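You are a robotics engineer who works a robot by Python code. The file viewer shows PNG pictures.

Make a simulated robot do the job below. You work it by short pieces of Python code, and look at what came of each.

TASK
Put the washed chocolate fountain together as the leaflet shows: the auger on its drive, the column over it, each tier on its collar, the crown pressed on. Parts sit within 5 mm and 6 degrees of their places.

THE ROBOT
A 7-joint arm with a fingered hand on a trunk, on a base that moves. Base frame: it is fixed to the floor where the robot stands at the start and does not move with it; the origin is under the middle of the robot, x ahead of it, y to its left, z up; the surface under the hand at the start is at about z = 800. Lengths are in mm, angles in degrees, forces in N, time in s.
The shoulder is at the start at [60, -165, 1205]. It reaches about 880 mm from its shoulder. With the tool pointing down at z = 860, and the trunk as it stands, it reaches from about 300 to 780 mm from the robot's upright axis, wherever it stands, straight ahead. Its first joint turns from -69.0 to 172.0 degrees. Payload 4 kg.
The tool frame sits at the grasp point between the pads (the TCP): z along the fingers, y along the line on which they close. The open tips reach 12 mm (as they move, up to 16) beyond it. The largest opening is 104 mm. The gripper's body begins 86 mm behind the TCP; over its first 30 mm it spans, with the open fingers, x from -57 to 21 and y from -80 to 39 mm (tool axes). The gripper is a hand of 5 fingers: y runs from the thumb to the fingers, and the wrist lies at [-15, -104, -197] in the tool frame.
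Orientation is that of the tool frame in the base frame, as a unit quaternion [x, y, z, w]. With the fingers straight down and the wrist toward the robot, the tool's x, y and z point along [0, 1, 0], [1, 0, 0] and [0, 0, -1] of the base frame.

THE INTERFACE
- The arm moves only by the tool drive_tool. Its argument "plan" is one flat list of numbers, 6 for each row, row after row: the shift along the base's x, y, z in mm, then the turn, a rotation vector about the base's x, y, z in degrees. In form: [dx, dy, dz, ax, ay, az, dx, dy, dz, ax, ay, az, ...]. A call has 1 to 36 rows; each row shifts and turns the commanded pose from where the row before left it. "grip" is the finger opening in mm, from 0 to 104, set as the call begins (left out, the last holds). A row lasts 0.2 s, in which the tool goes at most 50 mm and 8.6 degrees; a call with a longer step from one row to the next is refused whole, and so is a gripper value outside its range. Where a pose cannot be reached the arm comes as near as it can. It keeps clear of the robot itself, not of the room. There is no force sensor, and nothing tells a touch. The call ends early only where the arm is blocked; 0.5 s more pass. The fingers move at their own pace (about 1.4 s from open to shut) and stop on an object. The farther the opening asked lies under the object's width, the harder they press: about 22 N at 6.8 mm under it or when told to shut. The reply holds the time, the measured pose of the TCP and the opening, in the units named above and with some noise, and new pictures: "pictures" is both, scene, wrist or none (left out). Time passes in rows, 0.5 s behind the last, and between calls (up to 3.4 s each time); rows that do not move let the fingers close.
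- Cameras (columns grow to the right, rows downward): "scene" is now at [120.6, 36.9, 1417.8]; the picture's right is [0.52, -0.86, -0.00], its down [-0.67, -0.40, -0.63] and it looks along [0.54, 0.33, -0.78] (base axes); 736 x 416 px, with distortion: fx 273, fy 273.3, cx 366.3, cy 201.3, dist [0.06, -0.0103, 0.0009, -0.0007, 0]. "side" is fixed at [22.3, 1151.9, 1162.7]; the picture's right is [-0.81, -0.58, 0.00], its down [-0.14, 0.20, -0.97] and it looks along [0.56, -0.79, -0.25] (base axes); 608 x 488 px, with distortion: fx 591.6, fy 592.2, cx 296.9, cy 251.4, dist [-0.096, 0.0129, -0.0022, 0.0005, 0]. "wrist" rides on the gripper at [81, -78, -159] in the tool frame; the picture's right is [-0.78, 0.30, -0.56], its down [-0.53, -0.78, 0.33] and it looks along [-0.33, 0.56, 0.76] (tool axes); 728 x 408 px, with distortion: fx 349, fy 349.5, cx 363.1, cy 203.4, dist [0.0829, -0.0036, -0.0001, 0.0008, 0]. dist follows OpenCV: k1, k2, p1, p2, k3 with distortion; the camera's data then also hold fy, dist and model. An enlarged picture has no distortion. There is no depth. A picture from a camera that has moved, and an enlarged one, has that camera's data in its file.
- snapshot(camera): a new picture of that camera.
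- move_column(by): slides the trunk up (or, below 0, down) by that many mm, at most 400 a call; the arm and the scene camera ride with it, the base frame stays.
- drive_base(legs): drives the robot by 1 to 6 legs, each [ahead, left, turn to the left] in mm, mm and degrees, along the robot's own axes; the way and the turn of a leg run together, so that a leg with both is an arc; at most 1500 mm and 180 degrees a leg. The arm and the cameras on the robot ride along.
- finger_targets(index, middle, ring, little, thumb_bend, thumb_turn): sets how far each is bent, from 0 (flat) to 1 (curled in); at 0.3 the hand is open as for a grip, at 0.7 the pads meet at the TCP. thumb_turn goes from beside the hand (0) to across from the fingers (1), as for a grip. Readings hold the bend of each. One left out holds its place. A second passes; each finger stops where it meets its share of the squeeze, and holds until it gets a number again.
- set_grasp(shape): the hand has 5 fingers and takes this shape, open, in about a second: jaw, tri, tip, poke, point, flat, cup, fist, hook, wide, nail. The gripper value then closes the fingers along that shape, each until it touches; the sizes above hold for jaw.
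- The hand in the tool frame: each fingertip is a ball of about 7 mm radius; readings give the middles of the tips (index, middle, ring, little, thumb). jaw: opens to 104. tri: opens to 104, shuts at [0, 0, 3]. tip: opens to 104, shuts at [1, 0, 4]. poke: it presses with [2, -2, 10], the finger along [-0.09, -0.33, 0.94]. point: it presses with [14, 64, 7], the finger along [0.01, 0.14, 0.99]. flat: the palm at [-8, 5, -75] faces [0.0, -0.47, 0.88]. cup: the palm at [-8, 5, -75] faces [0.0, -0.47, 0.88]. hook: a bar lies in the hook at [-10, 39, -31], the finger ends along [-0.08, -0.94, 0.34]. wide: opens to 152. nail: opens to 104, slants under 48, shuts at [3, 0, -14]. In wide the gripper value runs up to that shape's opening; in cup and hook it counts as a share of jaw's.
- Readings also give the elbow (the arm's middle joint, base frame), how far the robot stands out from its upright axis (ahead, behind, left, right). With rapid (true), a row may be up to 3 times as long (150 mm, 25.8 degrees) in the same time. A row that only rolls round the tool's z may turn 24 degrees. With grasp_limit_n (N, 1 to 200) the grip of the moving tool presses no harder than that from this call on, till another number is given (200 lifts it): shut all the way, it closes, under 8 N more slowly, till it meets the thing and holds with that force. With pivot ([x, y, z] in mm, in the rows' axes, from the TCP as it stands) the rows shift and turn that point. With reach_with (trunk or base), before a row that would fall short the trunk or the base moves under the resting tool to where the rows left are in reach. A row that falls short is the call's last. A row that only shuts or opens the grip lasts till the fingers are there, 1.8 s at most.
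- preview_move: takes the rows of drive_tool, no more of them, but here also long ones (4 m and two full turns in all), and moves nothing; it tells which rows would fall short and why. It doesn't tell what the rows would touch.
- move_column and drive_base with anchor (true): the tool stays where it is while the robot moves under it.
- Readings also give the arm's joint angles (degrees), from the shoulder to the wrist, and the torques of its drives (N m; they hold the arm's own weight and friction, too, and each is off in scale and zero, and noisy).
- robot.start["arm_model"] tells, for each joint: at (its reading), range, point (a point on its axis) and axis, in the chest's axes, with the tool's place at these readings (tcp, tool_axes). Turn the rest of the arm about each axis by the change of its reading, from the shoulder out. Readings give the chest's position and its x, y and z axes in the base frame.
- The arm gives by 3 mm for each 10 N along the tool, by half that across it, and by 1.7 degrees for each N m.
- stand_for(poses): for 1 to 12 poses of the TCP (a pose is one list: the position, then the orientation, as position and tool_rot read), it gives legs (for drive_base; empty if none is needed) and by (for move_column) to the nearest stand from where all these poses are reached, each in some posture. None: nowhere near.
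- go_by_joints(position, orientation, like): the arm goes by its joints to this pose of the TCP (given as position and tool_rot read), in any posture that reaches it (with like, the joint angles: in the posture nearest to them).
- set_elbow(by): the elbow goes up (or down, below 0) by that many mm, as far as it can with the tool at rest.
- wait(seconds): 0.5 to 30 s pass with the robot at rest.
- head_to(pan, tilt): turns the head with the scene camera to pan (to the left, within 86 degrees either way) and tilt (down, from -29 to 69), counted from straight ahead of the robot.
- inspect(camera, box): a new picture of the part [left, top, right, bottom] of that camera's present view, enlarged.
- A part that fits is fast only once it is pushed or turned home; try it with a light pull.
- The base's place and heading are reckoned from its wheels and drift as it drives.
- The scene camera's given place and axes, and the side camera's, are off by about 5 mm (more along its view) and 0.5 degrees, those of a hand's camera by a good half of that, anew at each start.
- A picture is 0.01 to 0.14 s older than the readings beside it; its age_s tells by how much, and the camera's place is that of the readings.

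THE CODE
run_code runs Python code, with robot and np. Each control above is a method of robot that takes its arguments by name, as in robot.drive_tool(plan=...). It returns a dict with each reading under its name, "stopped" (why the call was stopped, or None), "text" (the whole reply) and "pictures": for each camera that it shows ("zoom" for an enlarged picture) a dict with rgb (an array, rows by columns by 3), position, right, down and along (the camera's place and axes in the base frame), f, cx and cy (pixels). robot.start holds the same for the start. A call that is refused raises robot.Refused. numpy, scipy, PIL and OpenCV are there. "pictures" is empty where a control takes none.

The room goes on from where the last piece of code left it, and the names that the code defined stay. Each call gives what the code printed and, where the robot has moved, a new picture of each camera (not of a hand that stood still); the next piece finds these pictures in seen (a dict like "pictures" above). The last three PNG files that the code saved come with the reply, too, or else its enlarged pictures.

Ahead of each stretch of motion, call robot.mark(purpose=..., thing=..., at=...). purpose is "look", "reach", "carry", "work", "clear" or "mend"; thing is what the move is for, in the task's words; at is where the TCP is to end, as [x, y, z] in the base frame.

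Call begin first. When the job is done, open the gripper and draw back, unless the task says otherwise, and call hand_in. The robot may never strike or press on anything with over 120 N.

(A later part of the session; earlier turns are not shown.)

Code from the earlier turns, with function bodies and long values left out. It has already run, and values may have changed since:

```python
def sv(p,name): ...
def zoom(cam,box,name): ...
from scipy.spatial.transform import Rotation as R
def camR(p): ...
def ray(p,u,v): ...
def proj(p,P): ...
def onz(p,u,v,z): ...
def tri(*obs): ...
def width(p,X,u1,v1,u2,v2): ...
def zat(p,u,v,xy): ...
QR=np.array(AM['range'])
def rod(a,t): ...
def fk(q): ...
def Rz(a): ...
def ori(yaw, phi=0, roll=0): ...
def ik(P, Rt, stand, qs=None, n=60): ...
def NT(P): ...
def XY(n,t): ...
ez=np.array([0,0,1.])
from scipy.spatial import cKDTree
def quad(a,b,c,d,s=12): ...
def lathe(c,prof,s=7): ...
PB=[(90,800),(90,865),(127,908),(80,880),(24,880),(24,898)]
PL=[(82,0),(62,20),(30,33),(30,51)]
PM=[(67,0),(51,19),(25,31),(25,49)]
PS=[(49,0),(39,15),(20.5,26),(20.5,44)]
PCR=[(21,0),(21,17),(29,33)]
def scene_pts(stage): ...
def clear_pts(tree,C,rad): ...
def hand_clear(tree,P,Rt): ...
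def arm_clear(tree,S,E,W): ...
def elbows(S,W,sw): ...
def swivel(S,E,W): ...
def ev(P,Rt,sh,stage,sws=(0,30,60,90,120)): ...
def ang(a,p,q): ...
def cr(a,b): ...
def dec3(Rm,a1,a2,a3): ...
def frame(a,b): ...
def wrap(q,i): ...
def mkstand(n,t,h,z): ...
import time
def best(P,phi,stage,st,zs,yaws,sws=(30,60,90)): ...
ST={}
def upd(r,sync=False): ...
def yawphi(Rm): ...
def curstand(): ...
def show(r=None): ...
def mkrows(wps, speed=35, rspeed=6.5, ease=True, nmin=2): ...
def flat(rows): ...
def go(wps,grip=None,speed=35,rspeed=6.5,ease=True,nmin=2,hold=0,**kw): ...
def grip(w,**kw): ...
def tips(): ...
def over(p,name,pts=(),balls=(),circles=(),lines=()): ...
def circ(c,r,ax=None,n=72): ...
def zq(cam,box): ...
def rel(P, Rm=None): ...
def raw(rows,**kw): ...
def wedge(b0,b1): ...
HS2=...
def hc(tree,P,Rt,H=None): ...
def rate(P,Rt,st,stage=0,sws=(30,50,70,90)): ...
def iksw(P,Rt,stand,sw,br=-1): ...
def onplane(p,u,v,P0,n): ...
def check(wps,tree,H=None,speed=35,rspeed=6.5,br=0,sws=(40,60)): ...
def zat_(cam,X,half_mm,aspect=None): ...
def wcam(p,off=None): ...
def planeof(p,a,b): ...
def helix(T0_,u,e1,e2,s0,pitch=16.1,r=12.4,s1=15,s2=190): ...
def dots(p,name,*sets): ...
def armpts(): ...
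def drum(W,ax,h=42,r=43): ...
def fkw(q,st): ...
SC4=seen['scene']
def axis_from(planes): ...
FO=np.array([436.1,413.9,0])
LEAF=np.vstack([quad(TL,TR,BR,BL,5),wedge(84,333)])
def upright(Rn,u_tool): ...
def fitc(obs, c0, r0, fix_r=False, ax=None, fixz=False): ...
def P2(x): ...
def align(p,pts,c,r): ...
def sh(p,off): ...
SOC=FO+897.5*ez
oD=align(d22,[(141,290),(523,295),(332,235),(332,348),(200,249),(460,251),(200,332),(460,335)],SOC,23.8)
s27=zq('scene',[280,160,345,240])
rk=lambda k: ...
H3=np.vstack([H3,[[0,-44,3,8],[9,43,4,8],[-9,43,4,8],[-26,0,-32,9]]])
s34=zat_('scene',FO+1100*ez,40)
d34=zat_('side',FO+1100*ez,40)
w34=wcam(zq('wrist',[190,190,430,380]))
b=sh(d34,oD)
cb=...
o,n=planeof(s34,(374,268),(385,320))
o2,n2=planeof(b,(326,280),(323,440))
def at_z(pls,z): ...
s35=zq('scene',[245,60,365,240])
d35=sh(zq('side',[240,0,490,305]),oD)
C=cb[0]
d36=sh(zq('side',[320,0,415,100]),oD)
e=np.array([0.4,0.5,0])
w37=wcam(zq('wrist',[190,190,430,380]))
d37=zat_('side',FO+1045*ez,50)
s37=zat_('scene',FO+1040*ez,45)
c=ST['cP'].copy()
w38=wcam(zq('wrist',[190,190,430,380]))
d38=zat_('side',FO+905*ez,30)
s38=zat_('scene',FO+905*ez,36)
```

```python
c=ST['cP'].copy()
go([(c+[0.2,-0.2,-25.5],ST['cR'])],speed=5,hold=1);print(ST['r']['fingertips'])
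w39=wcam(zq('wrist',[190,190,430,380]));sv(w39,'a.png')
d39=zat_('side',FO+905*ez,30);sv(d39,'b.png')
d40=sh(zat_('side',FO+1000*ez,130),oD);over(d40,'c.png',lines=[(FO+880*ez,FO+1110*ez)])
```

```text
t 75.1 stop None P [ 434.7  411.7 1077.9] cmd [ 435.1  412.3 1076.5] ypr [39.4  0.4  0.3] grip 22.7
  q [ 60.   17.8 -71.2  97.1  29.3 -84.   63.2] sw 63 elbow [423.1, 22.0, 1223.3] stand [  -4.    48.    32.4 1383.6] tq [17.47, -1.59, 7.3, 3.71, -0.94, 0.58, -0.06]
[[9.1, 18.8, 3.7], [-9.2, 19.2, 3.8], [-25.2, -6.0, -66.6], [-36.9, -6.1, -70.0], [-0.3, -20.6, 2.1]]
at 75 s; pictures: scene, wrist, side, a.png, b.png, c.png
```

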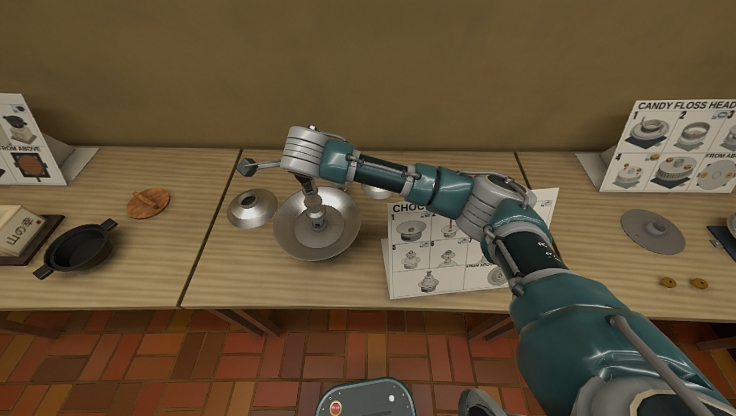

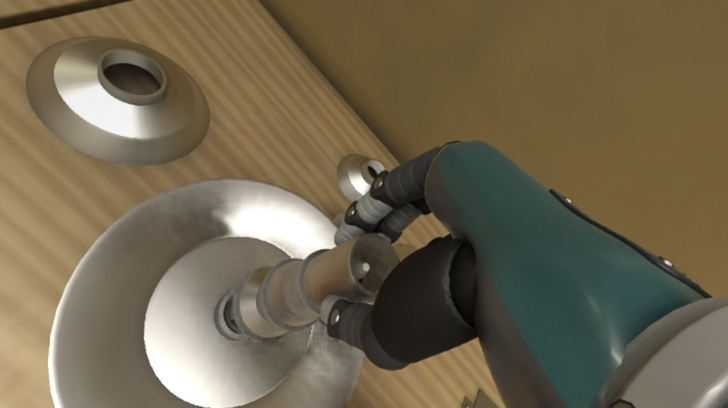

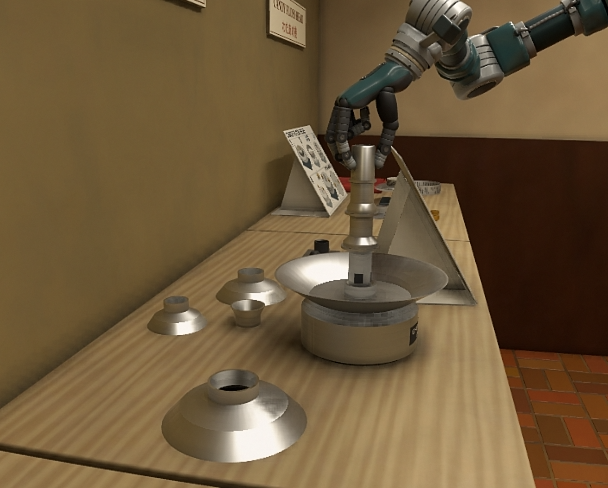

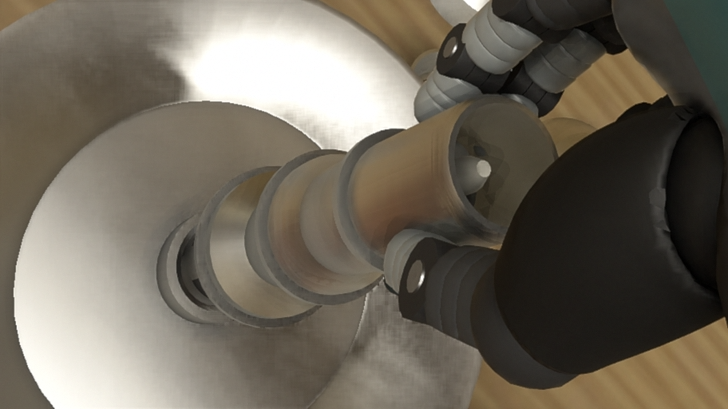

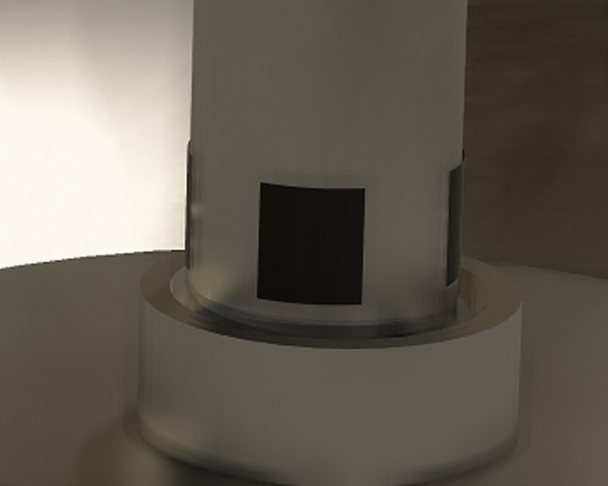

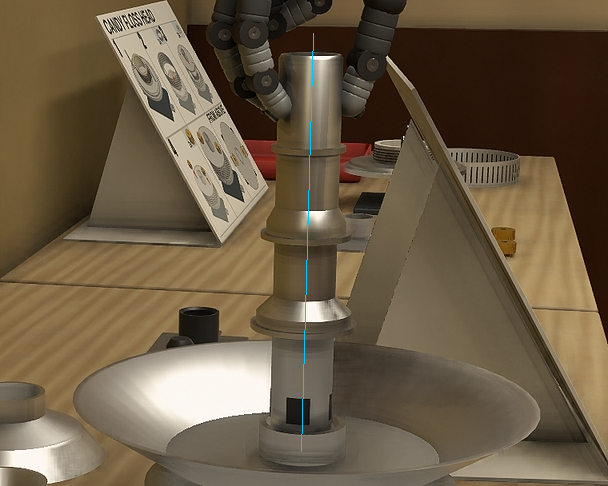

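```python
robot.mark(purpose='clear',thing='column',at=[435,412,1190])
grip(76)
d41=sh(zat_('side',FO+1000*ez,130),oD);over(d41,'a.png',lines=[(FO+880*ez,FO+1110*ez)])
LG=onz(SC4,247,203,851);print('LG',LG)
for nm,(u,v),z in [('MD',(709,83),849),('SM',(479,3),843.6),('CR',(510,133),832.5)]: print(nm,onz(s27,u,v,z))
print('LG',onz(s27,37,203,851))
s41=zat_('scene',LG,100);sv(s41,'b.png')
```

```text
t 76.8 stop None P [ 433.6  412.8 1077.5] cmd [ 435.1  412.3 1076.5] ypr [39.4  0.4  0.3] grip 77.9
  q [ 59.9  17.7 -71.2  97.   29.2 -84.   63.2] sw 63 elbow [421.5, 20.7, 1225.6] stand [  -4.2   47.8   32.4 1383.6] tq [17.61, -1.46, 7.52, 2.72, -0.83, 0.62, -0.09]
  tips [[9.4, 44.7, 4.2], [-9.3, 44.7, 4.3], [-25.8, -6.9, -55.4], [-36.6, -8.1, -61.9], [-0.4, -46.4, 3.4]] [0.41, 0.41, 0.95, 0.97, 0.4, 0.99]
LG [425.9 684.8 851. ]
MD [716.3 337.7 849. ]
SM [722.4 522.2 843.6]
CR [631.2 449.7 832.5]
LG [439.6 692.8 851. ]
at 77 s; pictures: scene, wrist, side, a.png, b.png
```

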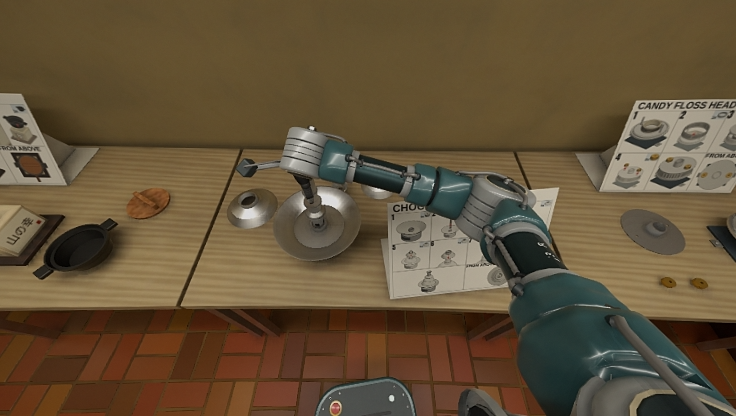

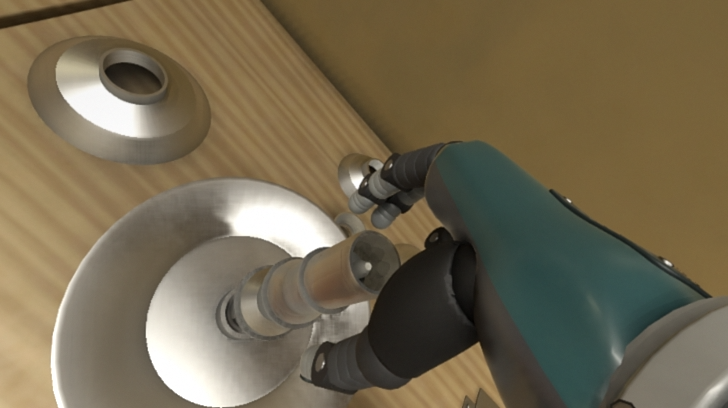

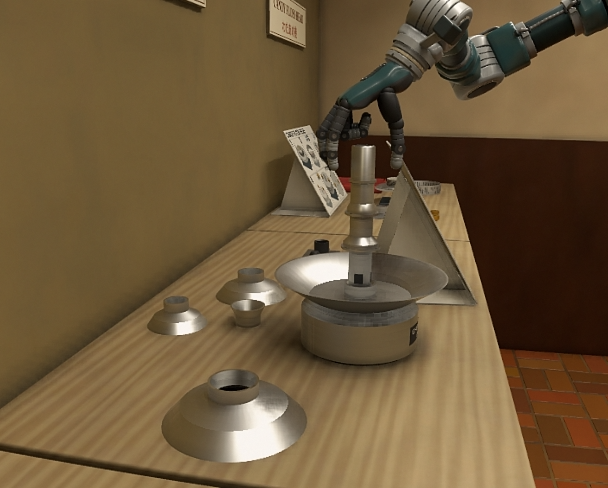

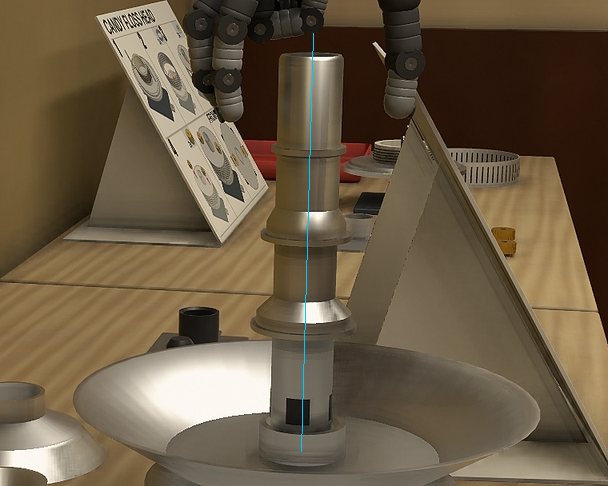

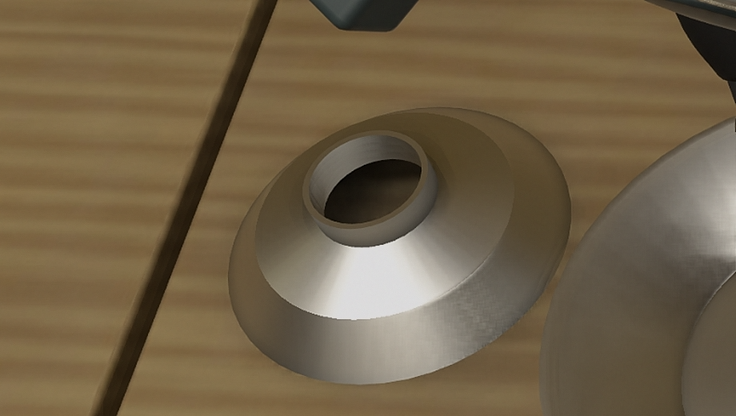

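```python
LG=onz(s41,367,180,851);LG[2]=0;MD=np.array([716.3,337.7,0]);SM=np.array([722.4,522.2,0]);CR=np.array([631.2,449.7,0]);print(LG)
PC=[(17,0),(17,70),(29,72),(26,82),(17,92),(17,121),(25,123),(21,131),(17,141),(17,169),(20,171),(17,174),(17,219)]
def scene_pts(stage):
    L=[LEAF,lathe(FO,PB),lathe(FO+880*ez,PC)]
    if stage<2:L.append(lathe(LG+800*ez,PL))
    if stage>2:L.append(lathe(FO+918*ez,PL))
    if stage<3:L.append(lathe(MD+800*ez,PM))
    if stage>3:L.append(lathe(FO+970*ez,PM))
    if stage<4:L.append(lathe(SM+800*ez,PS))
    if stage>4:L.append(lathe(FO+1023*ez,PS))
    if stage<5:L.append(lathe(CR+800*ez,PCR))
    return cKDTree(np.vstack(L))
TREES=[scene_pts(s) for s in range(6)]
def arm_clear(tree,S,E,W):
    k=np.linspace(0,1,10)[:,None]
    C=np.vstack([S+(E-S)*k,E+(W-E)*k]);rad=np.r_[np.full(10,52),[60,54,50,48,42,42,42,42,44,48]]
    return clear_pts(tree,C,rad).min()
def score(P,Rt,s,sw,stage,idx=[0,1,2,3,-1]):
    r=iksw(P,Rt,s,sw,-1)
    if r is None:return -99
    h=clear_pts(TREES[stage],P+HS2[idx,:3]@Rt.T,HS2[idx,3]).min()
    return min(arm_clear(TREES[stage],*r[2:]),h,2*r[1],2*(655-np.linalg.norm(r[4]-r[2])))
tasks=[('LG',LG+845*ez,43,2),('MD',MD+843*ez,40,3),('SM',SM+838*ez,0,4),('CR',CR+822*ez,0,5)]
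t0=time.time();out=[]
for n_,h in ((120,0),(110,15),(70,30),(120,90)):
  for t_ in (150,250,350,450,550,650):
    for z in (1220,1300,1384):
        s=mkstand(n_,t_,h,z);o=[]
        for nm,P,phi,stg in tasks:
            b=max((min(score(P,ori(y,phi),s,sw-12,stg),score(P,ori(y,phi),s,sw+12,stg)),y,sw) for y in range(-90,121,15) for sw in (45,70,95))
            o.append(b)
        out.append((min(b[0] for b in o),(n_,t_,h,z),o))
out.sort(key=lambda a:-a[0])
for a in out[:16]: print(int(a[0]),a[1],[(int(b[0]),b[1],b[2]) for b in a[2]])
print(time.time()-t0)
```

```text
[440.2 694.5   0. ]
24 (120, 250, 90, 1384) [(44, -15, 45), (31, -45, 45), (24, 45, 95), (29, 90, 70)]
20 (120, 250, 90, 1300) [(47, -15, 45), (27, -45, 45), (21, 75, 95), (20, 120, 70)]
19 (120, 150, 90, 1384) [(26, -15, 45), (19, -60, 45), (50, 60, 70), (34, 120, 95)]
17 (110, 450, 15, 1220) [(27, -15, 70), (20, -60, 70), (17, 45, 95), (32, 105, 95)]
13 (70, 350, 30, 1300) [(45, -15, 45), (20, -60, 45), (23, 45, 95), (13, 30, 95)]
13 (110, 350, 15, 1300) [(41, -15, 45), (14, -60, 45), (43, 45, 95), (13, 105, 95)]
11 (120, 450, 90, 1300) [(28, 90, 70), (11, -45, 70), (28, -30, 45), (15, -90, 45)]
10 (70, 350, 30, 1220) [(14, -15, 70), (10, -60, 45), (33, 60, 95), (15, 120, 95)]
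7 (120, 350, 90, 1384) [(33, -30, 45), (31, -45, 70), (18, -30, 95), (7, -90, 95)]
6 (110, 550, 15, 1220) [(54, -30, 45), (31, -45, 95), (11, -45, 45), (6, 75, 95)]
5 (120, 250, 90, 1220) [(14, -15, 45), (9, -45, 45), (21, 90, 95), (5, 75, 45)]
4 (120, 350, 0, 1300) [(44, -15, 45), (14, -60, 45), (14, 30, 95), (4, 30, 95)]
3 (120, 150, 90, 1300) [(12, 0, 45), (3, -90, 45), (20, -45, 95), (19, -90, 95)]
1 (70, 250, 30, 1300) [(40, -15, 45), (8, -90, 45), (40, 15, 95), (1, 105, 95)]
0 (120, 450, 0, 1220) [(29, -15, 70), (20, -60, 70), (0, 30, 95), (15, 90, 70)]
-1 (70, 550, 30, 1220) [(56, -30, 45), (35, -30, 45), (16, -30, 45), (-1, -90, 95)]
14.5344557762146
at 77 s; pictures: none, as the robot has not moved
```

```python
def base_ok(n_,t_,h):
    a=np.radians(h);ax=np.array([np.cos(a),np.sin(a)]);ay=np.array([-np.sin(a),np.cos(a)])
    ext=n_+180*(abs(ax[0])+abs(ay[0]))+60
    dm=1e9
    for leg in ([416,554],[416,640]):
        v=np.array(leg)-[n_,t_];q=np.maximum(np.abs([v@ax,v@ay])-180,0);dm=min(dm,np.linalg.norm(q)-60-35)
    return ext<=470 and dm>35
def score2(P,Rt,s,sw,stage): return min(score(P,Rt,s,sw-10,stage),score(P,Rt,s,sw+10,stage))
place={'LG':(963,1152),'MD':(1013,1150),'SM':(1061,1145),'CR':(1105,1150)}
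t0=time.time();out=[]
for h in (10,25,40,60):
 for n_ in (150,185):
  for t_ in (200,270,340,410):
    if not base_ok(n_,t_,h):continue
    for z in (1300,1345,1384):
        s=mkstand(n_,t_,h,z);o=[]
        for nm,P,phi,stg in tasks:
            b=max((score2(P,ori(y,phi),s,sw,stg),y,sw) for y in range(-90,121,15) for sw in (40,60,80,100))
            o.append(b)
        out.append((min(b[0] for b in o),(n_,t_,h,z),o))
out.sort(key=lambda a:-a[0])
for a in out[:14]:
    s=mkstand(*a[1]);pl=[]
    for (nm,P,phi,stg),b in zip(tasks,a[2]):
        pl.append(max((int(min(score(FO+z*ez,ori(y,phi),s,b[2],stg) for z in place[nm])),y) for y in range(-90,121,15)))
    print(int(a[0]),a[1],[(int(b[0]),b[1],b[2]) for b in a[2]],pl)
print(time.time()-t0)
```

```text
31 (150, 340, 60, 1345) [(49, -15, 40), (31, -45, 40), (45, 75, 100), (47, 120, 100)] [(20, 30), (33, 45), (-4, -90), (-4, -90)]
31 (150, 340, 60, 1384) [(47, -15, 40), (31, -45, 40), (55, 60, 100), (52, 105, 80)] [(20, 30), (34, 45), (0, -90), (-20, 120)]
24 (150, 340, 40, 1384) [(42, -15, 40), (24, -45, 40), (69, 45, 100), (48, 105, 100)] [(16, 30), (33, 60), (33, 120), (33, 120)]
20 (150, 340, 25, 1345) [(46, -15, 40), (20, -60, 40), (61, 60, 100), (43, 120, 100)] [(11, 30), (34, 60), (35, 120), (37, 120)]
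20 (150, 340, 25, 1384) [(43, -15, 40), (20, -60, 40), (67, 45, 100), (43, 105, 100)] [(15, 30), (34, 60), (35, 120), (38, 120)]
20 (150, 270, 60, 1384) [(29, -15, 40), (20, -60, 40), (77, 60, 100), (55, 120, 100)] [(8, 30), (34, 60), (5, -90), (4, -90)]
20 (150, 270, 60, 1345) [(26, -15, 40), (20, -60, 40), (59, 0, 100), (39, 120, 100)] [(3, 90), (30, 60), (0, -90), (0, -90)]
20 (150, 340, 40, 1345) [(45, -15, 40), (20, -60, 40), (61, 60, 100), (44, 120, 100)] [(12, 30), (32, 60), (32, 120), (32, 120)]
19 (150, 340, 60, 1300) [(45, -15, 40), (26, -45, 40), (43, 90, 100), (19, 120, 100)] [(20, 30), (33, 45), (-9, -75), (-9, -75)]
18 (150, 340, 25, 1300) [(31, -15, 40), (18, -60, 40), (42, 0, 100), (22, -90, 100)] [(8, 30), (26, 60), (35, 120), (37, 120)]
15 (150, 270, 40, 1384) [(32, -60, 100), (15, -60, 40), (74, 60, 100), (51, 120, 100)] [(35, 120), (31, 75), (24, 120), (23, 120)]
15 (150, 340, 40, 1300) [(35, -15, 40), (15, -45, 40), (43, 90, 100), (24, -75, 100)] [(10, 30), (28, 60), (33, 120), (32, 120)]
14 (150, 270, 60, 1300) [(20, 0, 40), (14, -60, 40), (50, -30, 100), (24, -75, 100)] [(1, 30), (27, 60), (-6, 120), (-6, 120)]
10 (150, 270, 10, 1384) [(39, -15, 40), (10, -75, 40), (31, 15, 100), (29, 90, 100)] [(10, 30), (34, 60), (35, 120), (45, 120)]
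15.44798469543457
at 77 s; pictures: none, as the robot has not moved
```

```python
def detail(P,Rt,s,sw,stage):
    r=iksw(P,Rt,s,sw,-1)
    if r is None:return '     -     '
    idx=[0,1,2,3,-1];h=clear_pts(TREES[stage],P+HS2[idx,:3]@Rt.T,HS2[idx,3]).min()
    m=np.minimum(r[0]-QR[:,0],QR[:,1]-r[0])
    return 'a%3d h%3d j%d:%3d'%(arm_clear(TREES[stage],*r[2:]),h,m.argmin()+1,m.min())
sB=mkstand(145,360,42,1384);print(np.array(sB),base_ok(145,360,42))
for nm,P,phi,stg,ys in [('LG',LG+845*ez,43,2,(-45,-30,-15,0,15)),('LGseat',FO+963*ez,43,2,(-30,-15,0,15,30,45,90,120)),('LGtop',FO+1152*ez,43,2,(-30,-15,0,15,30,45,90,120)),('MD',MD+843*ez,40,3,(-75,-60,-45,-30)),('MDseat',FO+1013*ez,40,3,(-45,-15,15,45))]:
    print(nm)
    for y in ys: print('  %4d'%y,' | '.join(detail(P,ori(y,phi),sB,sw,stg) for sw in (20,40,60,80,100)))
```

```text
[  -8.9  388.1   65.3 1384. ] True
LG
   -45 a 91 h 76 j7: 18 | a 66 h 76 j7:  6 | a  4 h 76 j7: -6 | a -4 h 76 j7:  4 | a 50 h 76 j7: 17
   -30 a 82 h 74 j7: 29 | a 76 h 74 j7: 17 | a 25 h 74 j7:  4 | a-13 h 74 j7: -6 | a 23 h 74 j7:  8
   -15 a 63 h 49 j2: 34 | a 60 h 49 j7: 30 | a 40 h 49 j7: 16 | a -3 h 49 j7:  1 | a -4 h 49 j7: -2
     0 a 34 h 26 j2: 32 | a 34 h 26 j2: 46 | a 34 h 26 j7: 30 | a 11 h 26 j7: 13 | a-21 h 26 j7: -2
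    15 a 23 h 12 j2: 30 | a 23 h 12 j2: 44 | a 18 h 12 j1: 50 | a -2 h 12 j7: 26 | a-25 h 12 j7:  4
LGseat
   -30 a114 h 34 j2:-10 | a114 h 34 j2:  1 | a114 h 34 j4: 12 | a114 h 34 j1:  5 | a114 h 34 j1:  0
   -15 a114 h 34 j2: -7 | a114 h 34 j2:  0 | a114 h 34 j2: 11 | a114 h 34 j1:  5 | a114 h 34 j1: -1
     0 a107 h 34 j2:  0 | a107 h 34 j2:  5 | a107 h 34 j2: 14 | a107 h 34 j1:  6 | a107 h 34 j1: -2
    15 a 63 h 34 j2:  7 | a 63 h 34 j2: 12 | a 63 h 34 j1: 19 | a 63 h 34 j1:  7 | a 63 h 34 j1: -3
    30 a 20 h 20 j2: 16 | a 20 h 20 j2: 20 | a 20 h 20 j1: 21 | a 20 h 20 j1:  8 | a 20 h 20 j1: -2
    45 a -9 h -9 j6: 14 | a -9 h -9 j2: 29 | a -9 h -9 j1: 23 | a -9 h -9 j1: 10 | a -9 h -9 j2:  2
    90 a 44 h 35 j6: -9 | a 27 h 35 j6:  4 | a 22 h 35 j6: 18 | a 36 h 35 j1: 23 | a 56 h 35 j1: 13
   120 a  5 h 35 j6:-22 | a 35 h 35 j6:-10 | a 47 h 35 j6:  2 | a 64 h 35 j6: 15 | a 95 h 35 j6: 27
LGtop
   -30      -      |      -      |      -      |      -      |      -     
   -15      -      |      -      |      -      |      -      |      -     
     0      -      |      -      |      -      |      -      |      -     
    15 a185 h104 j4:  4 | a196 h104 j4:  4 | a196 h104 j4:  4 | a196 h104 j1: -6 | a196 h104 j2:-13
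    30 a160 h104 j6: 10 | a174 h104 j4: 12 | a180 h104 j1: 11 | a180 h104 j1: -5 | a180 h104 j2: -7
    45 a133 h105 j6:  3 | a151 h105 j4: 20 | a170 h105 j1: 12 | a173 h105 j1: -5 | a173 h105 j2:  0
    90 a 86 h104 j6:-17 | a 96 h104 j6: -1 | a136 h104 j6: 13 | a179 h104 j2: 18 | a199 h104 j5: 22
   120 a 43 h105 j6:-32 | a 78 h105 j6:-17 | a117 h105 j6: -3 | a176 h105 j6:  9 | a196 h105 j6: 21
MD
   -75 a-21 h 18 j2: 38 | a -1 h 18 j7: 32 | a 16 h 18 j7: 20 | a 26 h 18 j7:  7 | a 26 h 18 j7: -5
   -60 a  5 h 20 j2: 36 | a 23 h 20 j2: 44 | a 26 h 20 j7: 32 | a 26 h 20 j7: 17 | a 21 h 20 j7:  1
   -45 a 31 h 31 j2: 36 | a 31 h 31 j2: 43 | a 23 h 31 j1: 40 | a  4 h 31 j7: 29 | a -6 h 31 j7:  8
   -30 a 30 h 49 j2: 38 | a 11 h 49 j2: 44 | a -5 h 49 j1: 39 | a-17 h 49 j1: 32 | a-23 h 49 j7: 12
MDseat
   -45 a117 h 34 j4:  1 | a117 h 34 j4:  1 | a117 h 34 j4:  1 | a117 h 34 j4:  1 | a117 h 34 j4:  1
   -15 a117 h 34 j2: -5 | a117 h 34 j2:  2 | a117 h 34 j4:  6 | a117 h 34 j1:  2 | a117 h 34 j1: -7
    15 a 94 h 34 j2:  9 | a 94 h 34 j2: 14 | a 94 h 34 j1: 16 | a 94 h 34 j1:  3 | a 94 h 34 j1: -9
    45 a 45 h 34 j6: 11 | a 45 h 34 j6: 28 | a 45 h 34 j1: 19 | a 45 h 34 j1:  5 | a 45 h 34 j2:  2
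at 77 s; pictures: none, as the robot has not moved
```

```python
def sc_(P,Rt,s,sw,stage,hand=True):
    r=iksw(P,Rt,s,sw,-1)
    if r is None:return -99
    idx=[0,1,2,-1];h=clear_pts(TREES[stage],P+HS2[idx,:3]@Rt.T,HS2[idx,3]).min()
    return min(arm_clear(TREES[stage],*r[2:]),h,2*r[1],2*(655-np.linalg.norm(r[4]-r[2])))
t0=time.time();RES={}
for h in (0,15,30,45):
 for n_ in (40,80,120):
  for t_ in (300,380,460,540,620,700,780):
    if not base_ok(n_,t_,h):continue
    for z in (1220,1300,1384):
        s=mkstand(n_,t_,h,z);o=[]
        for nm,P,phi,stg in tasks:
            sws=(35,55) if t_>400 else (35,55,80,100)
            b=max((min(sc_(P,ori(y,phi),s,sw-8,stg),sc_(P,ori(y,phi),s,sw+8,stg)),y,sw) for y in range(-90,121,15) for sw in sws)
            pl=max((min(sc_(FO+zz*ez,ori(y,phi),s,b[2],stg) for zz in place[nm]),y) for y in range(-60,121,20)) if b[0]>15 else (-99,0)
            o.append((int(min(b[0],pl[0])),int(b[0]),b[1],b[2],int(pl[0]),pl[1]))
        RES[(n_,t_,h,z)]=o
print(time.time()-t0)
for nm,ids in (('all',[0,1,2,3]),('LG+MD',[0,1]),('SM+CR',[2,3])):
    print(nm)
    for k in sorted(RES,key=lambda k:-min(RES[k][i][0] for i in ids))[:8]: print('  ',k,[RES[k][i][1:] for i in ids])
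```

```text
33.23414182662964
all
   (120, 380, 45, 1384) [(49, -15, 35, 26, 20), (31, -45, 55, 36, 60), (33, 45, 100, 28, 120), (29, 90, 100, 28, 120)]
   (80, 380, 45, 1300) [(54, -30, 35, 30, 20), (31, -45, 35, 36, 40), (22, 45, 100, 36, 120), (28, 90, 100, 35, 120)]
   (80, 380, 30, 1300) [(52, -30, 35, 27, 20), (30, -45, 35, 42, 40), (21, 45, 100, 57, 120), (21, 90, 100, 56, 120)]
   (120, 380, 30, 1384) [(49, -15, 35, 21, 20), (31, -45, 35, 41, 40), (29, 30, 100, 53, 120), (29, 90, 100, 53, 120)]
   (120, 380, 45, 1300) [(46, -15, 55, 20, 20), (27, -45, 35, 32, 40), (50, 60, 100, 23, 120), (47, 120, 100, 23, 120)]
   (120, 380, 15, 1300) [(47, -30, 35, 17, 20), (19, -60, 55, 40, 40), (43, 45, 100, 59, 120), (27, 105, 100, 58, 120)]
   (80, 300, 45, 1384) [(49, -15, 35, 16, 20), (23, -45, 35, 36, 40), (30, 30, 100, 53, 120), (29, 90, 100, 53, 120)]
   (120, 380, 30, 1300) [(44, -30, 35, 15, 20), (29, -45, 35, 36, 40), (55, 60, 100, 54, 120), (34, 120, 100, 53, 120)]
LG+MD
   (80, 540, 15, 1220) [(66, -30, 35, 51, 0), (32, -30, 35, 47, 0)]
   (40, 460, 0, 1220) [(61, -30, 35, 49, 0), (31, -45, 55, 53, 20)]
   (80, 460, 0, 1300) [(67, -30, 35, 48, 20), (31, -45, 55, 53, 20)]
   (80, 540, 0, 1220) [(70, -30, 35, 54, 0), (31, -45, 55, 53, 20)]
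   (40, 460, 15, 1300) [(76, -30, 35, 48, 20), (31, -45, 55, 53, 20)]
   (40, 540, 15, 1220) [(76, -30, 35, 54, 0), (31, -45, 55, 53, 20)]
   (80, 380, 15, 1384) [(49, -15, 35, 36, 20), (31, -45, 35, 48, 40)]
   (80, 460, 15, 1300) [(71, -30, 35, 48, 20), (31, -45, 55, 48, 20)]
SM+CR
   (120, 300, 45, 1384) [(69, 45, 100, 38, 120), (49, 105, 100, 37, 120)]
   (120, 380, 30, 1300) [(55, 60, 100, 54, 120), (34, 120, 100, 53, 120)]
   (120, 300, 30, 1384) [(59, 30, 100, 33, 120), (33, 105, 100, 42, 120)]
   (80, 300, 45, 1300) [(52, 60, 100, 49, 120), (32, 120, 100, 49, 120)]
   (80, 380, 45, 1220) [(40, 45, 100, 31, 120), (35, 120, 100, 30, 120)]
   (120, 380, 30, 1384) [(29, 30, 100, 53, 120), (29, 90, 100, 53, 120)]
   (80, 300, 45, 1384) [(30, 30, 100, 53, 120), (29, 90, 100, 53, 120)]
   (120, 380, 45, 1384) [(33, 45, 100, 28, 120), (29, 90, 100, 28, 120)]
at 77 s; pictures: none, as the robot has not moved
```

```python
sB=mkstand(112,385,38,1384);sA=curstand();print(np.array(sB),np.array(sA),base_ok(112,385,38))
def B2A(P,Rm):
    Q=Rz(sA[2]-sB[2]);return Q@(np.array(P)-np.array([sB[0],sB[1],0]))+np.array([sA[0],sA[1],0]),Q@Rm
for y in (-30,-20,-10):
    print(y,' | '.join(detail(LG+845*ez,ori(y,43),sB,sw,2) for sw in (20,40,60)),'||',' | '.join(detail(LG+1185*ez,ori(y,43),sB,sw,2) for sw in (20,40,60)))
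PA,RA=B2A(LG+1190*ez+[0,0,0],ori(-15,43));print(PA,yawphi(RA))
c=ST['cP'].copy();Rc=ST['cR'];dR=R.from_matrix(RA@Rc.T).as_rotvec();rk=lambda k:R.from_rotvec(dR*k).as_matrix()@Rc
wps=[(c+[0,0,50],Rc),(c+[25,-60,105],rk(0.2)),(PA,RA)]
rows,poses=check(wps,TREES[2],H3,speed=38,rspeed=7.5)
for P,Rm in poses[::3]+poses[-1:]: print(P,[(lambda r:None if r is None else (r[0].round().astype(int).tolist(),int(arm_clear(TREES[2],*r[2:]))))(iksw(P,Rm,sA,sw,-1)) for sw in (35,60)])
```

```text
[ -49.1  398.1   61.3 1384. ] [  -4.2   47.8   32.4 1383.6] True
-30 a 91 h 74 j7: 34 | a 83 h 74 j7: 22 | a 64 h 74 j7:  9 || a 95 h232 j6:  4 | a 28 h232 j6:  0 | a 56 h232 j6: -1
-20 a 75 h 57 j2: 35 | a 71 h 57 j7: 31 | a 67 h 57 j7: 16 || a 98 h220 j4:  8 | a 46 h220 j6:  8 | a 74 h220 j4:  8
-10 a 53 h 41 j2: 34 | a 53 h 41 j7: 42 | a 53 h 41 j7: 25 || a100 h211 j4:  7 | a 65 h211 j4:  7 | a 95 h211 j4:  7
[ 567.4   71.  1190. ] [-43.9  43.    0. ]
rows 16 hand clear [15, 20, 44, 68, 89, 103, 120, 120, 111, 106, 107, 108, 110, 111, 109, 108]
every row is in reach
[ 435.1  412.3 1089. ] [([43, 7, -47, 97, 13, -93, 43], 143), ([58, 17, -67, 97, 28, -86, 60], 153)]
[ 449.   379.2 1170.5] [([47, 10, -42, 107, 14, -104, 49], 145), ([63, 22, -62, 107, 31, -96, 69], 169)]
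[ 480.   302.4 1184.8] [([39, 19, -35, 121, 8, -106, 65], 164), ([56, 33, -56, 121, 25, -100, 87], 185)]
[ 512.   220.3 1188.2] [([30, 26, -26, 130, 3, -106, 79], 197), ([46, 44, -48, 130, 18, -102, 103], 221)]
[ 544.9  132.9 1189.8] [([18, 32, -14, 135, -1, -105, 93], 241), ([30, 53, -33, 135, 13, -102, 117], 257)]
[ 567.4   71.  1190. ] [([11, 34, -3, 136, -1, -103, 101], 253), ([16, 56, -18, 136, 12, -100, 126], 257)]
[ 567.4   71.  1190. ] [([11, 34, -3, 136, -1, -103, 101], 253), ([16, 56, -18, 136, 12, -100, 126], 257)]
at 77 s; pictures: scene, wrist, side
```

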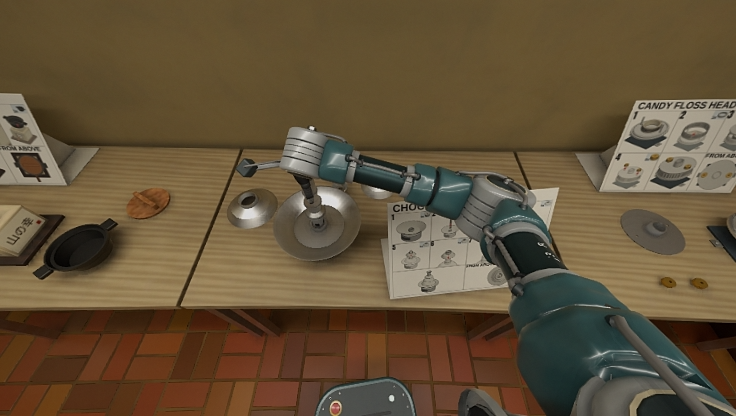

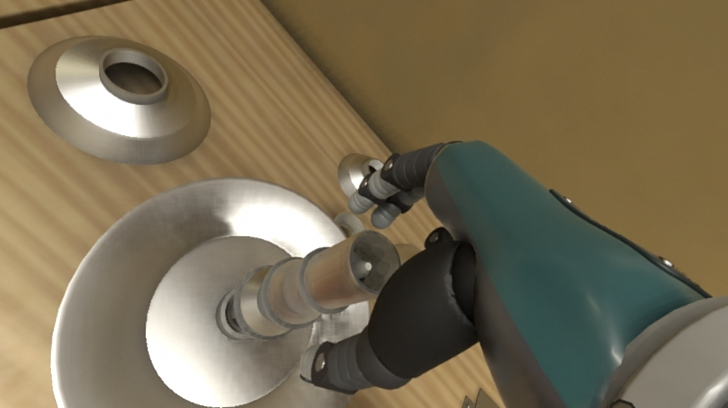

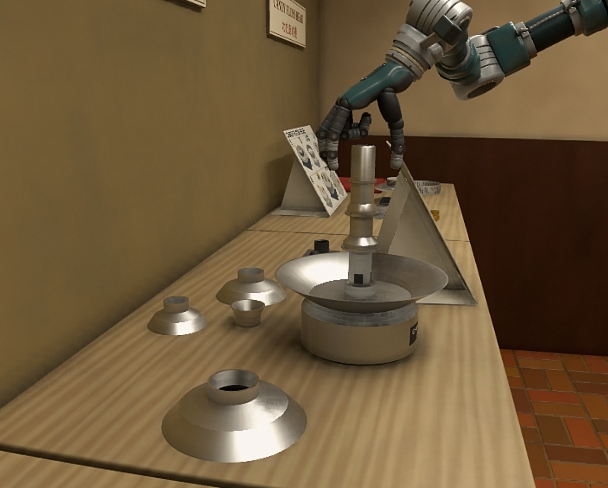

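```python
PA,RA=B2A(LG+1195*ez+[70,40,0],ori(-12,43));print(PA)
dR=R.from_matrix(RA@Rc.T).as_rotvec()
wps=[(c+[0,0,50],Rc),(c+[40,-60,105],rk(0.2)),(PA,RA)]
go(wps,speed=38,rspeed=7.5,grip=90)
upd(robot.set_grasp(shape='tip'));print(ST['r']['fingertips'],ST['r']['bend'],ST['r']['grip_width'])
pts,axs,tc=armpts();sA=curstand()
def sweep(s0,s1,tree):
    out=[]
    for k in np.linspace(0,1,13):
        s=np.array(s0)+(np.array(s1)-np.array(s0))*k;Q=Rz(s[2]-s0[2]);f=lambda X:(X-np.array([s0[0],s0[1],0]))@Q.T+np.array([s[0],s[1],0])
        p=f(pts);out.append((int(arm_clear(tree,p[1],p[3],p[5])),int(hc(tree,f(ST['P']),Q@ST['R'],H3).min())))
    return out
print(sweep(sA,sB,TREES[2]))
T=tips();dh=zat_('side',ST['P']+[0,0,40],90);sv(dh,'a.png');sh_=zat_('scene',ST['P']+[0,0,30],80);sv(sh_,'b.png')
```

```text
[ 648.    72.2 1195. ]
t 81.1 stop None P [ 645.6   72.1 1194.1] cmd [ 648.    72.2 1195. ] ypr [-40.5  43.1  -0.2] grip 92.2
  q [ 32.8  66.  -33.  122.6  21.8 -85.2 128.1] sw 72 elbow [373.7, -269.2, 1267.2] stand [  -3.4   44.2   32.4 1383. ] tq [10.61, 8.19, 7.39, 1.38, -1.2, 0.68, -0.16]
[[0.2, 56.4, 3.3], [-9.4, -4.6, -45.2], [-24.9, -7.2, -54.7], [-36.6, -8.1, -61.9], [0.7, -59.1, 0.2]] [0.31, 0.92, 0.95, 0.96, 0.35, 0.98] 96.8
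[(235, 112), (228, 120), (222, 132), (219, 146), (215, 162), (205, 144), (193, 131), (177, 134), (163, 139), (152, 148), (146, 170), (145, 202), (130, 241)]
at 82 s; pictures: scene, wrist, side, a.png, b.png
```

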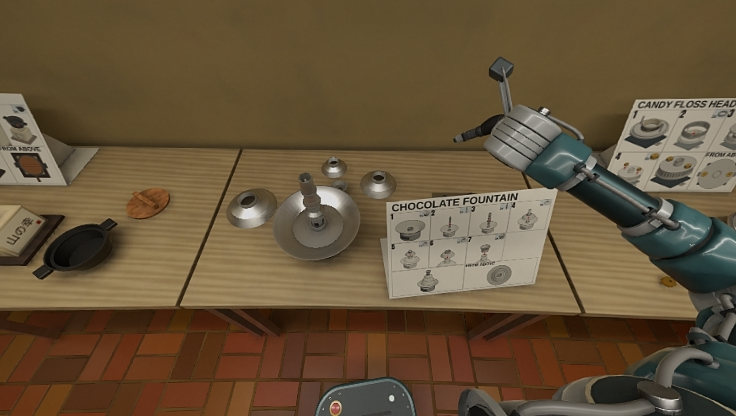

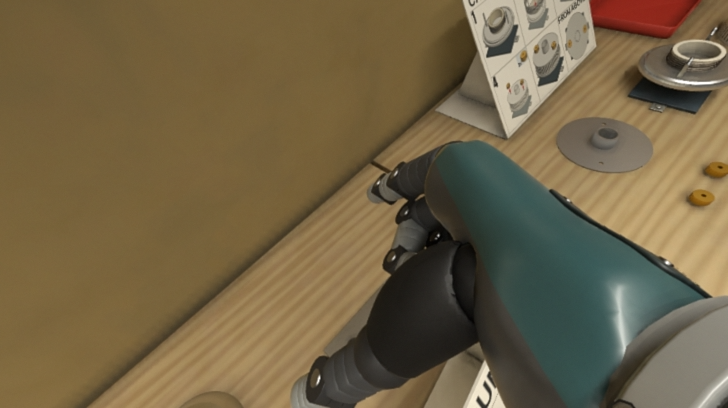

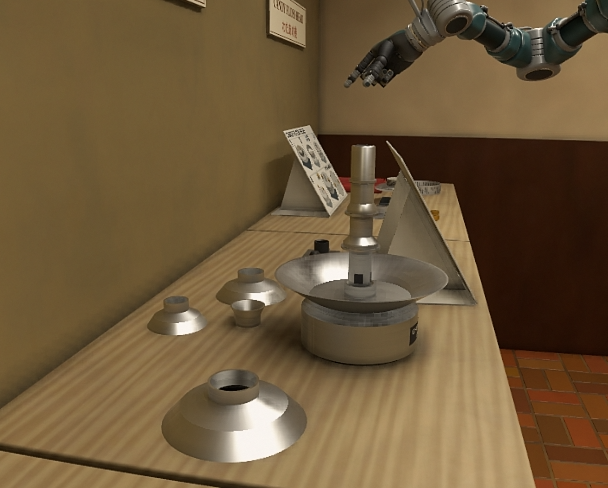

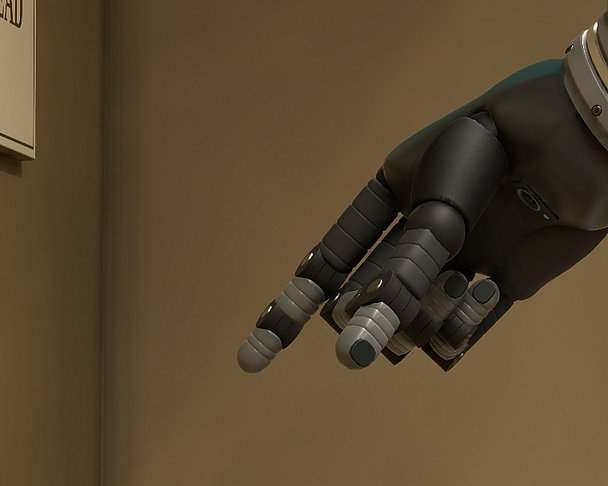

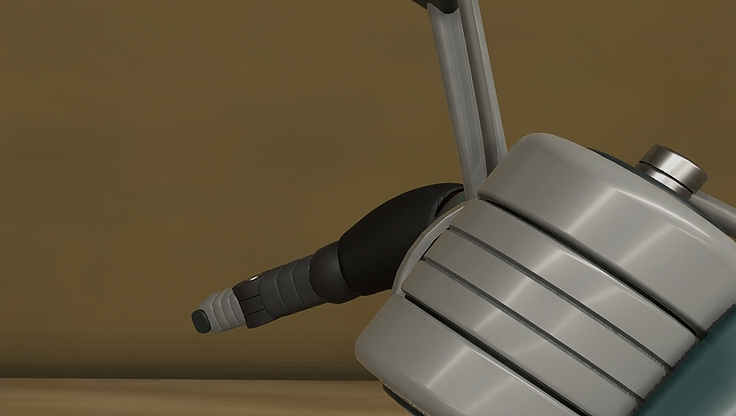

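```python
robot.mark(purpose='reach',thing='large tier',at=[440,694,845])
th=sB[2]-sA[2];dw=np.array([sB[0]-sA[0],sB[1]-sA[1],0]);al=Rz(-sA[2]-th/2)@dw/np.sinc(th/360);print(al,th)
upd(robot.drive_base(legs=[[round(al[0]),round(al[1]),round(th,1)]]),True);show()
upd(robot.head_to(pan=-58,tilt=58),True);show()
```

```text
[229.3 278.3   0. ] 28.879784934371806
t 85.0 stop None P [ 504.3  740.7 1194.7] cmd [ 504.3  740.7 1194.7] ypr [-11.7  43.1  -0.1] grip 97.9
  q [ 32.8  65.8 -33.1 122.5  21.7 -85.3 128.1] sw 72 elbow [427.3, 310.8, 1264.3] stand [ -51.6  403.4   61.2 1382.2] tq [10.2, 8.64, 7.75, 2.4, -1.04, 0.62, -0.05]
t 86.6 stop None P [ 504.3  740.3 1195.2] cmd [ 504.3  740.3 1195.2] ypr [-11.5  43.2  -0.4] grip 97.9
  q [ 32.9  65.8 -33.1 122.6  21.7 -85.4 128.1] sw 72 elbow [428.4, 316.4, 1268.0] stand [ -50.9  403.5   61.2 1382.1] tq [11.2, 7.99, 7.59, 1.86, -1.0, 0.66, -0.11]
at 87 s; pictures: scene, wrist, side
```

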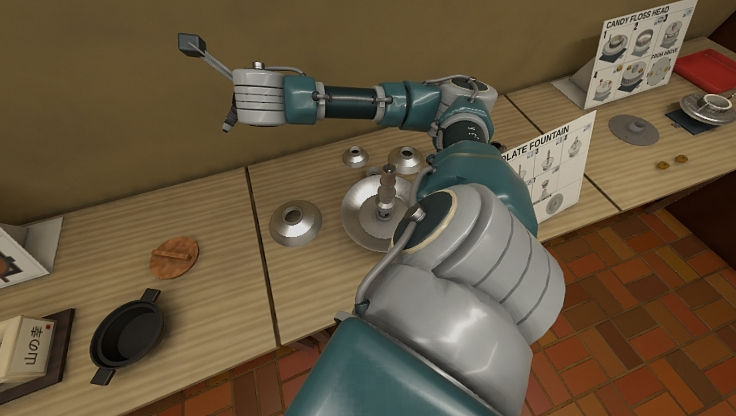

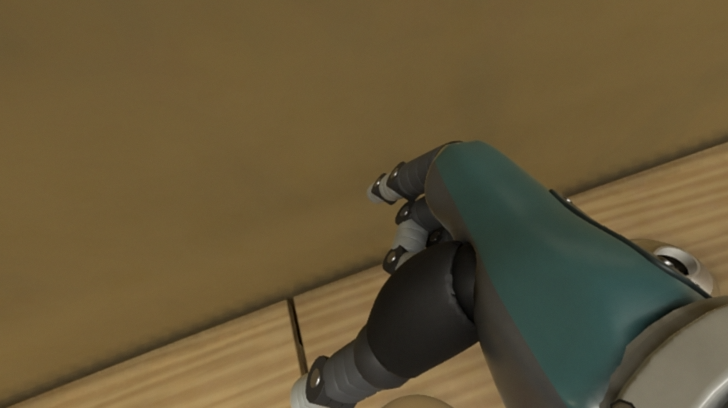

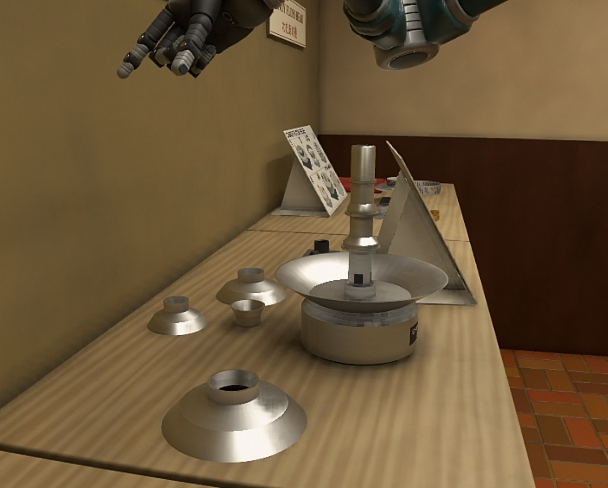

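```python
s42=zq('scene',[262,193,330,250]);sv(s42,'a.png')
s43=zq('scene',[335,138,428,192]);sv(s43,'b.png')
s44=zq('scene',[355,158,415,228]);sv(s44,'c.png')
```

```text
at 87 s; pictures: a.png, b.png, c.png
```

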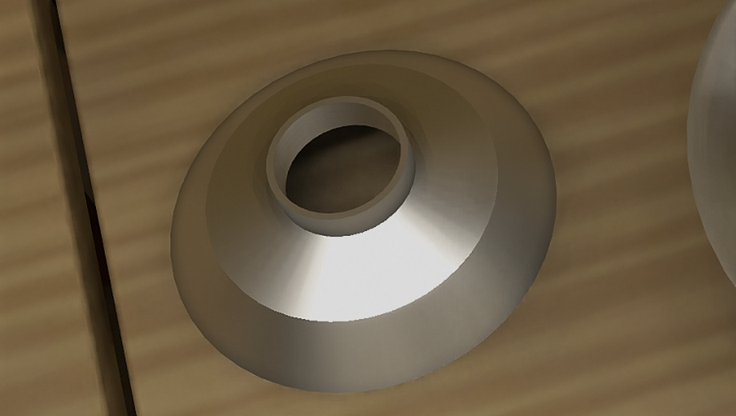

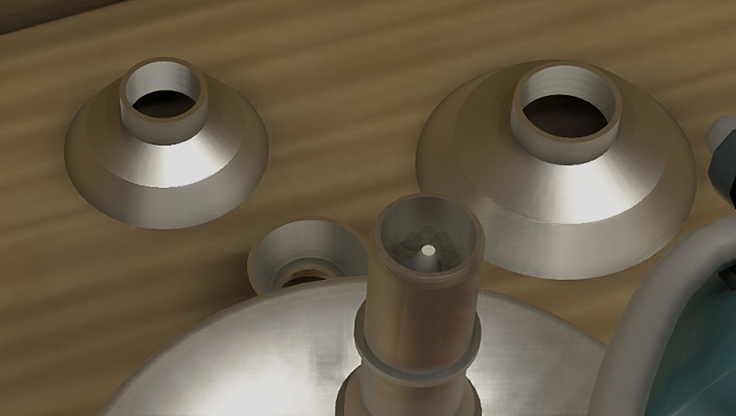

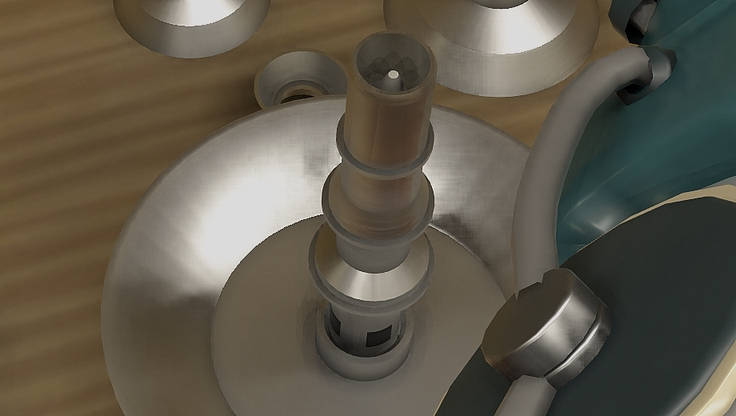

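```python
LG=onz(s42,337.5,157.5,851);MD=onz(s43,568,101,849);SM=onz(s43,164,88,843.6);CR=onz(s43,309,265,832.5);CT=onz(s43,429,237,1099);print(LG,MD,SM,CR,CT,onz(s44,364,325,897.5))
print('LG skirt',onz(s42,363.5,221,800),'width',width(s42,LG,266,157,409,157))
FO0=FO.copy();FO=CT.copy();FO[2]=0
for X in (LG,MD,SM,CR): X[2]=0
dsh=FO-FO0;print(dsh);LEAF=LEAF+dsh;TREES=[scene_pts(s) for s in range(6)]
sB=curstand()
YL=-18;RL=ori(YL,43)
PIN=np.array([0.5,0,3.0])
GL=LG+844*ez-RL@PIN
wps=[(GL+[25,15,130],RL),(GL+45*ez,RL)]
rows,poses=check(wps,TREES[2],H3,speed=38)
for P,Rm in poses[1::2]+[(GL,RL)]: print(P,' | '.join(detail(P,Rm,sB,sw,2) for sw in (30,45,60,75,90)))
```

```text
[438.4 700.5 851. ] [718.8 341.7 849. ] [721.2 529.6 843.6] [629.4 457.5 832.5] [ 434.8  420.3 1099. ] [434.4 420.5 897.5]
LG skirt [434.8 700.1 800. ] width 57.9
[-1.3  6.4  0. ]
rows 11 hand clear [233, 220, 203, 188, 173, 146, 119, 97, 72, 59, 53]
every row is in reach
[ 499.7  737.  1160.7] a 53 h222 j4: 22 | a 43 h222 j4: 22 | a 74 h222 j4: 22 | a124 h222 j4: 22 | a173 h222 j4: 22
[ 488.1  729.3 1092.1] a 75 h188 j4: 24 | a 52 h188 j4: 24 | a 56 h188 j4: 24 | a 85 h188 j4: 24 | a126 h188 j7: 18
[ 473.9  720.3 1024.2] a 96 h162 j4: 29 | a 62 h162 j4: 29 | a 43 h162 j4: 29 | a 51 h162 j7: 25 | a 80 h162 j7: 11
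[457.8 710.2 956.8] a110 h116 j4: 35 | a 81 h116 j4: 35 | a 48 h116 j7: 31 | a 31 h116 j7: 18 | a 40 h116 j7:  6
[441.2 700.3 901.8] a106 h 74 j4: 42 | a 95 h 74 j7: 37 | a 63 h 74 j7: 25 | a 31 h 74 j7: 13 | a 19 h 74 j7:  1
[437.7 698.2 845.9] a 69 h 52 j7: 41 | a 67 h 52 j7: 29 | a 67 h 52 j7: 18 | a 40 h 52 j7:  7 | a 13 h 52 j7: -3
at 87 s; pictures: scene, wrist, side
```

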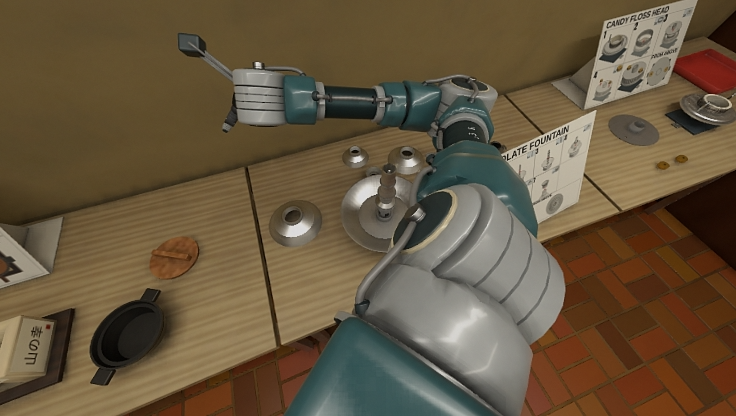

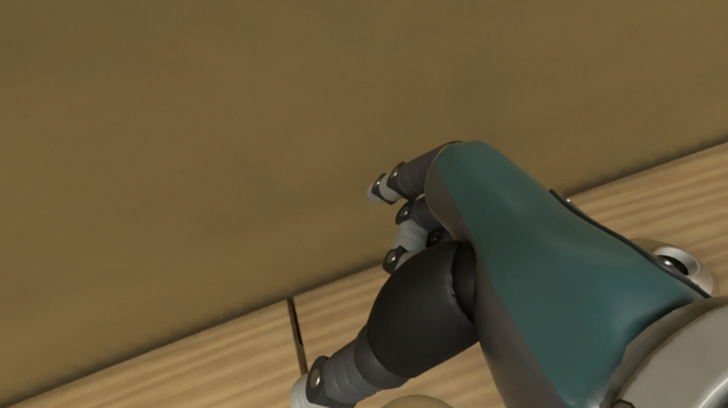

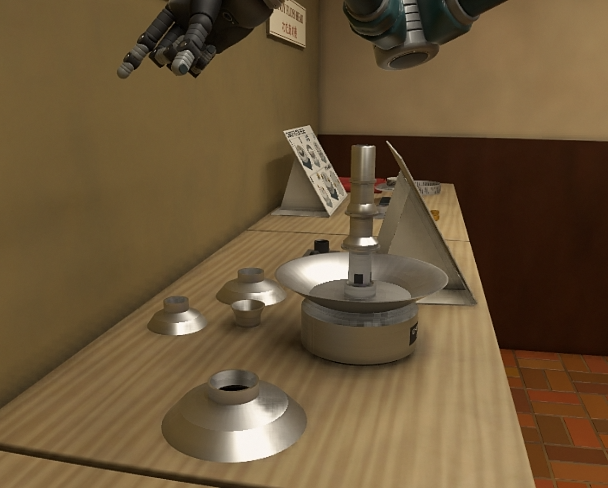

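```python
robot.mark(purpose='reach',thing='large tier',at=[float(x) for x in GL])
wps=[(GL+[25,15,130],RL),(GL+32*ez,RL)]
go(wps,speed=38,grip=86,hold=1);print(ST['r']['fingertips'])
T=tips()
w45=wcam(zq('wrist',[240,160,520,408]));s45=zat_('scene',LG+860*ez,70);d45=zat_('side',LG+865*ez,70)
for p,nm in ((w45,'a.png'),(s45,'b.png'),(d45,'c.png')): over(p,nm,circles=[(LG+851*ez,29.5)],balls=T[[0,4]])
```

```text
t 90.0 stop None P [436.9 698.7 876. ] cmd [437.7 698.2 877.9] ypr [-18.   42.9   0.2] grip 86.2
  q [  6.   44.9 -46.7  98.2 -21.9 -68.7 156.2] sw 69 elbow [335.9, 302.0, 1133.8] stand [ -51.9  402.2   61.2 1381.5] tq [8.48, 7.44, 5.56, 4.28, -0.98, 0.16, -0.23]
[[-0.7, 49.7, 4.2], [-8.9, -3.9, -46.8], [-24.9, -7.2, -54.7], [-36.8, -8.2, -61.8], [0.6, -50.8, 3.4]]
at 90 s; pictures: scene, wrist, side, a.png, b.png, c.png
```

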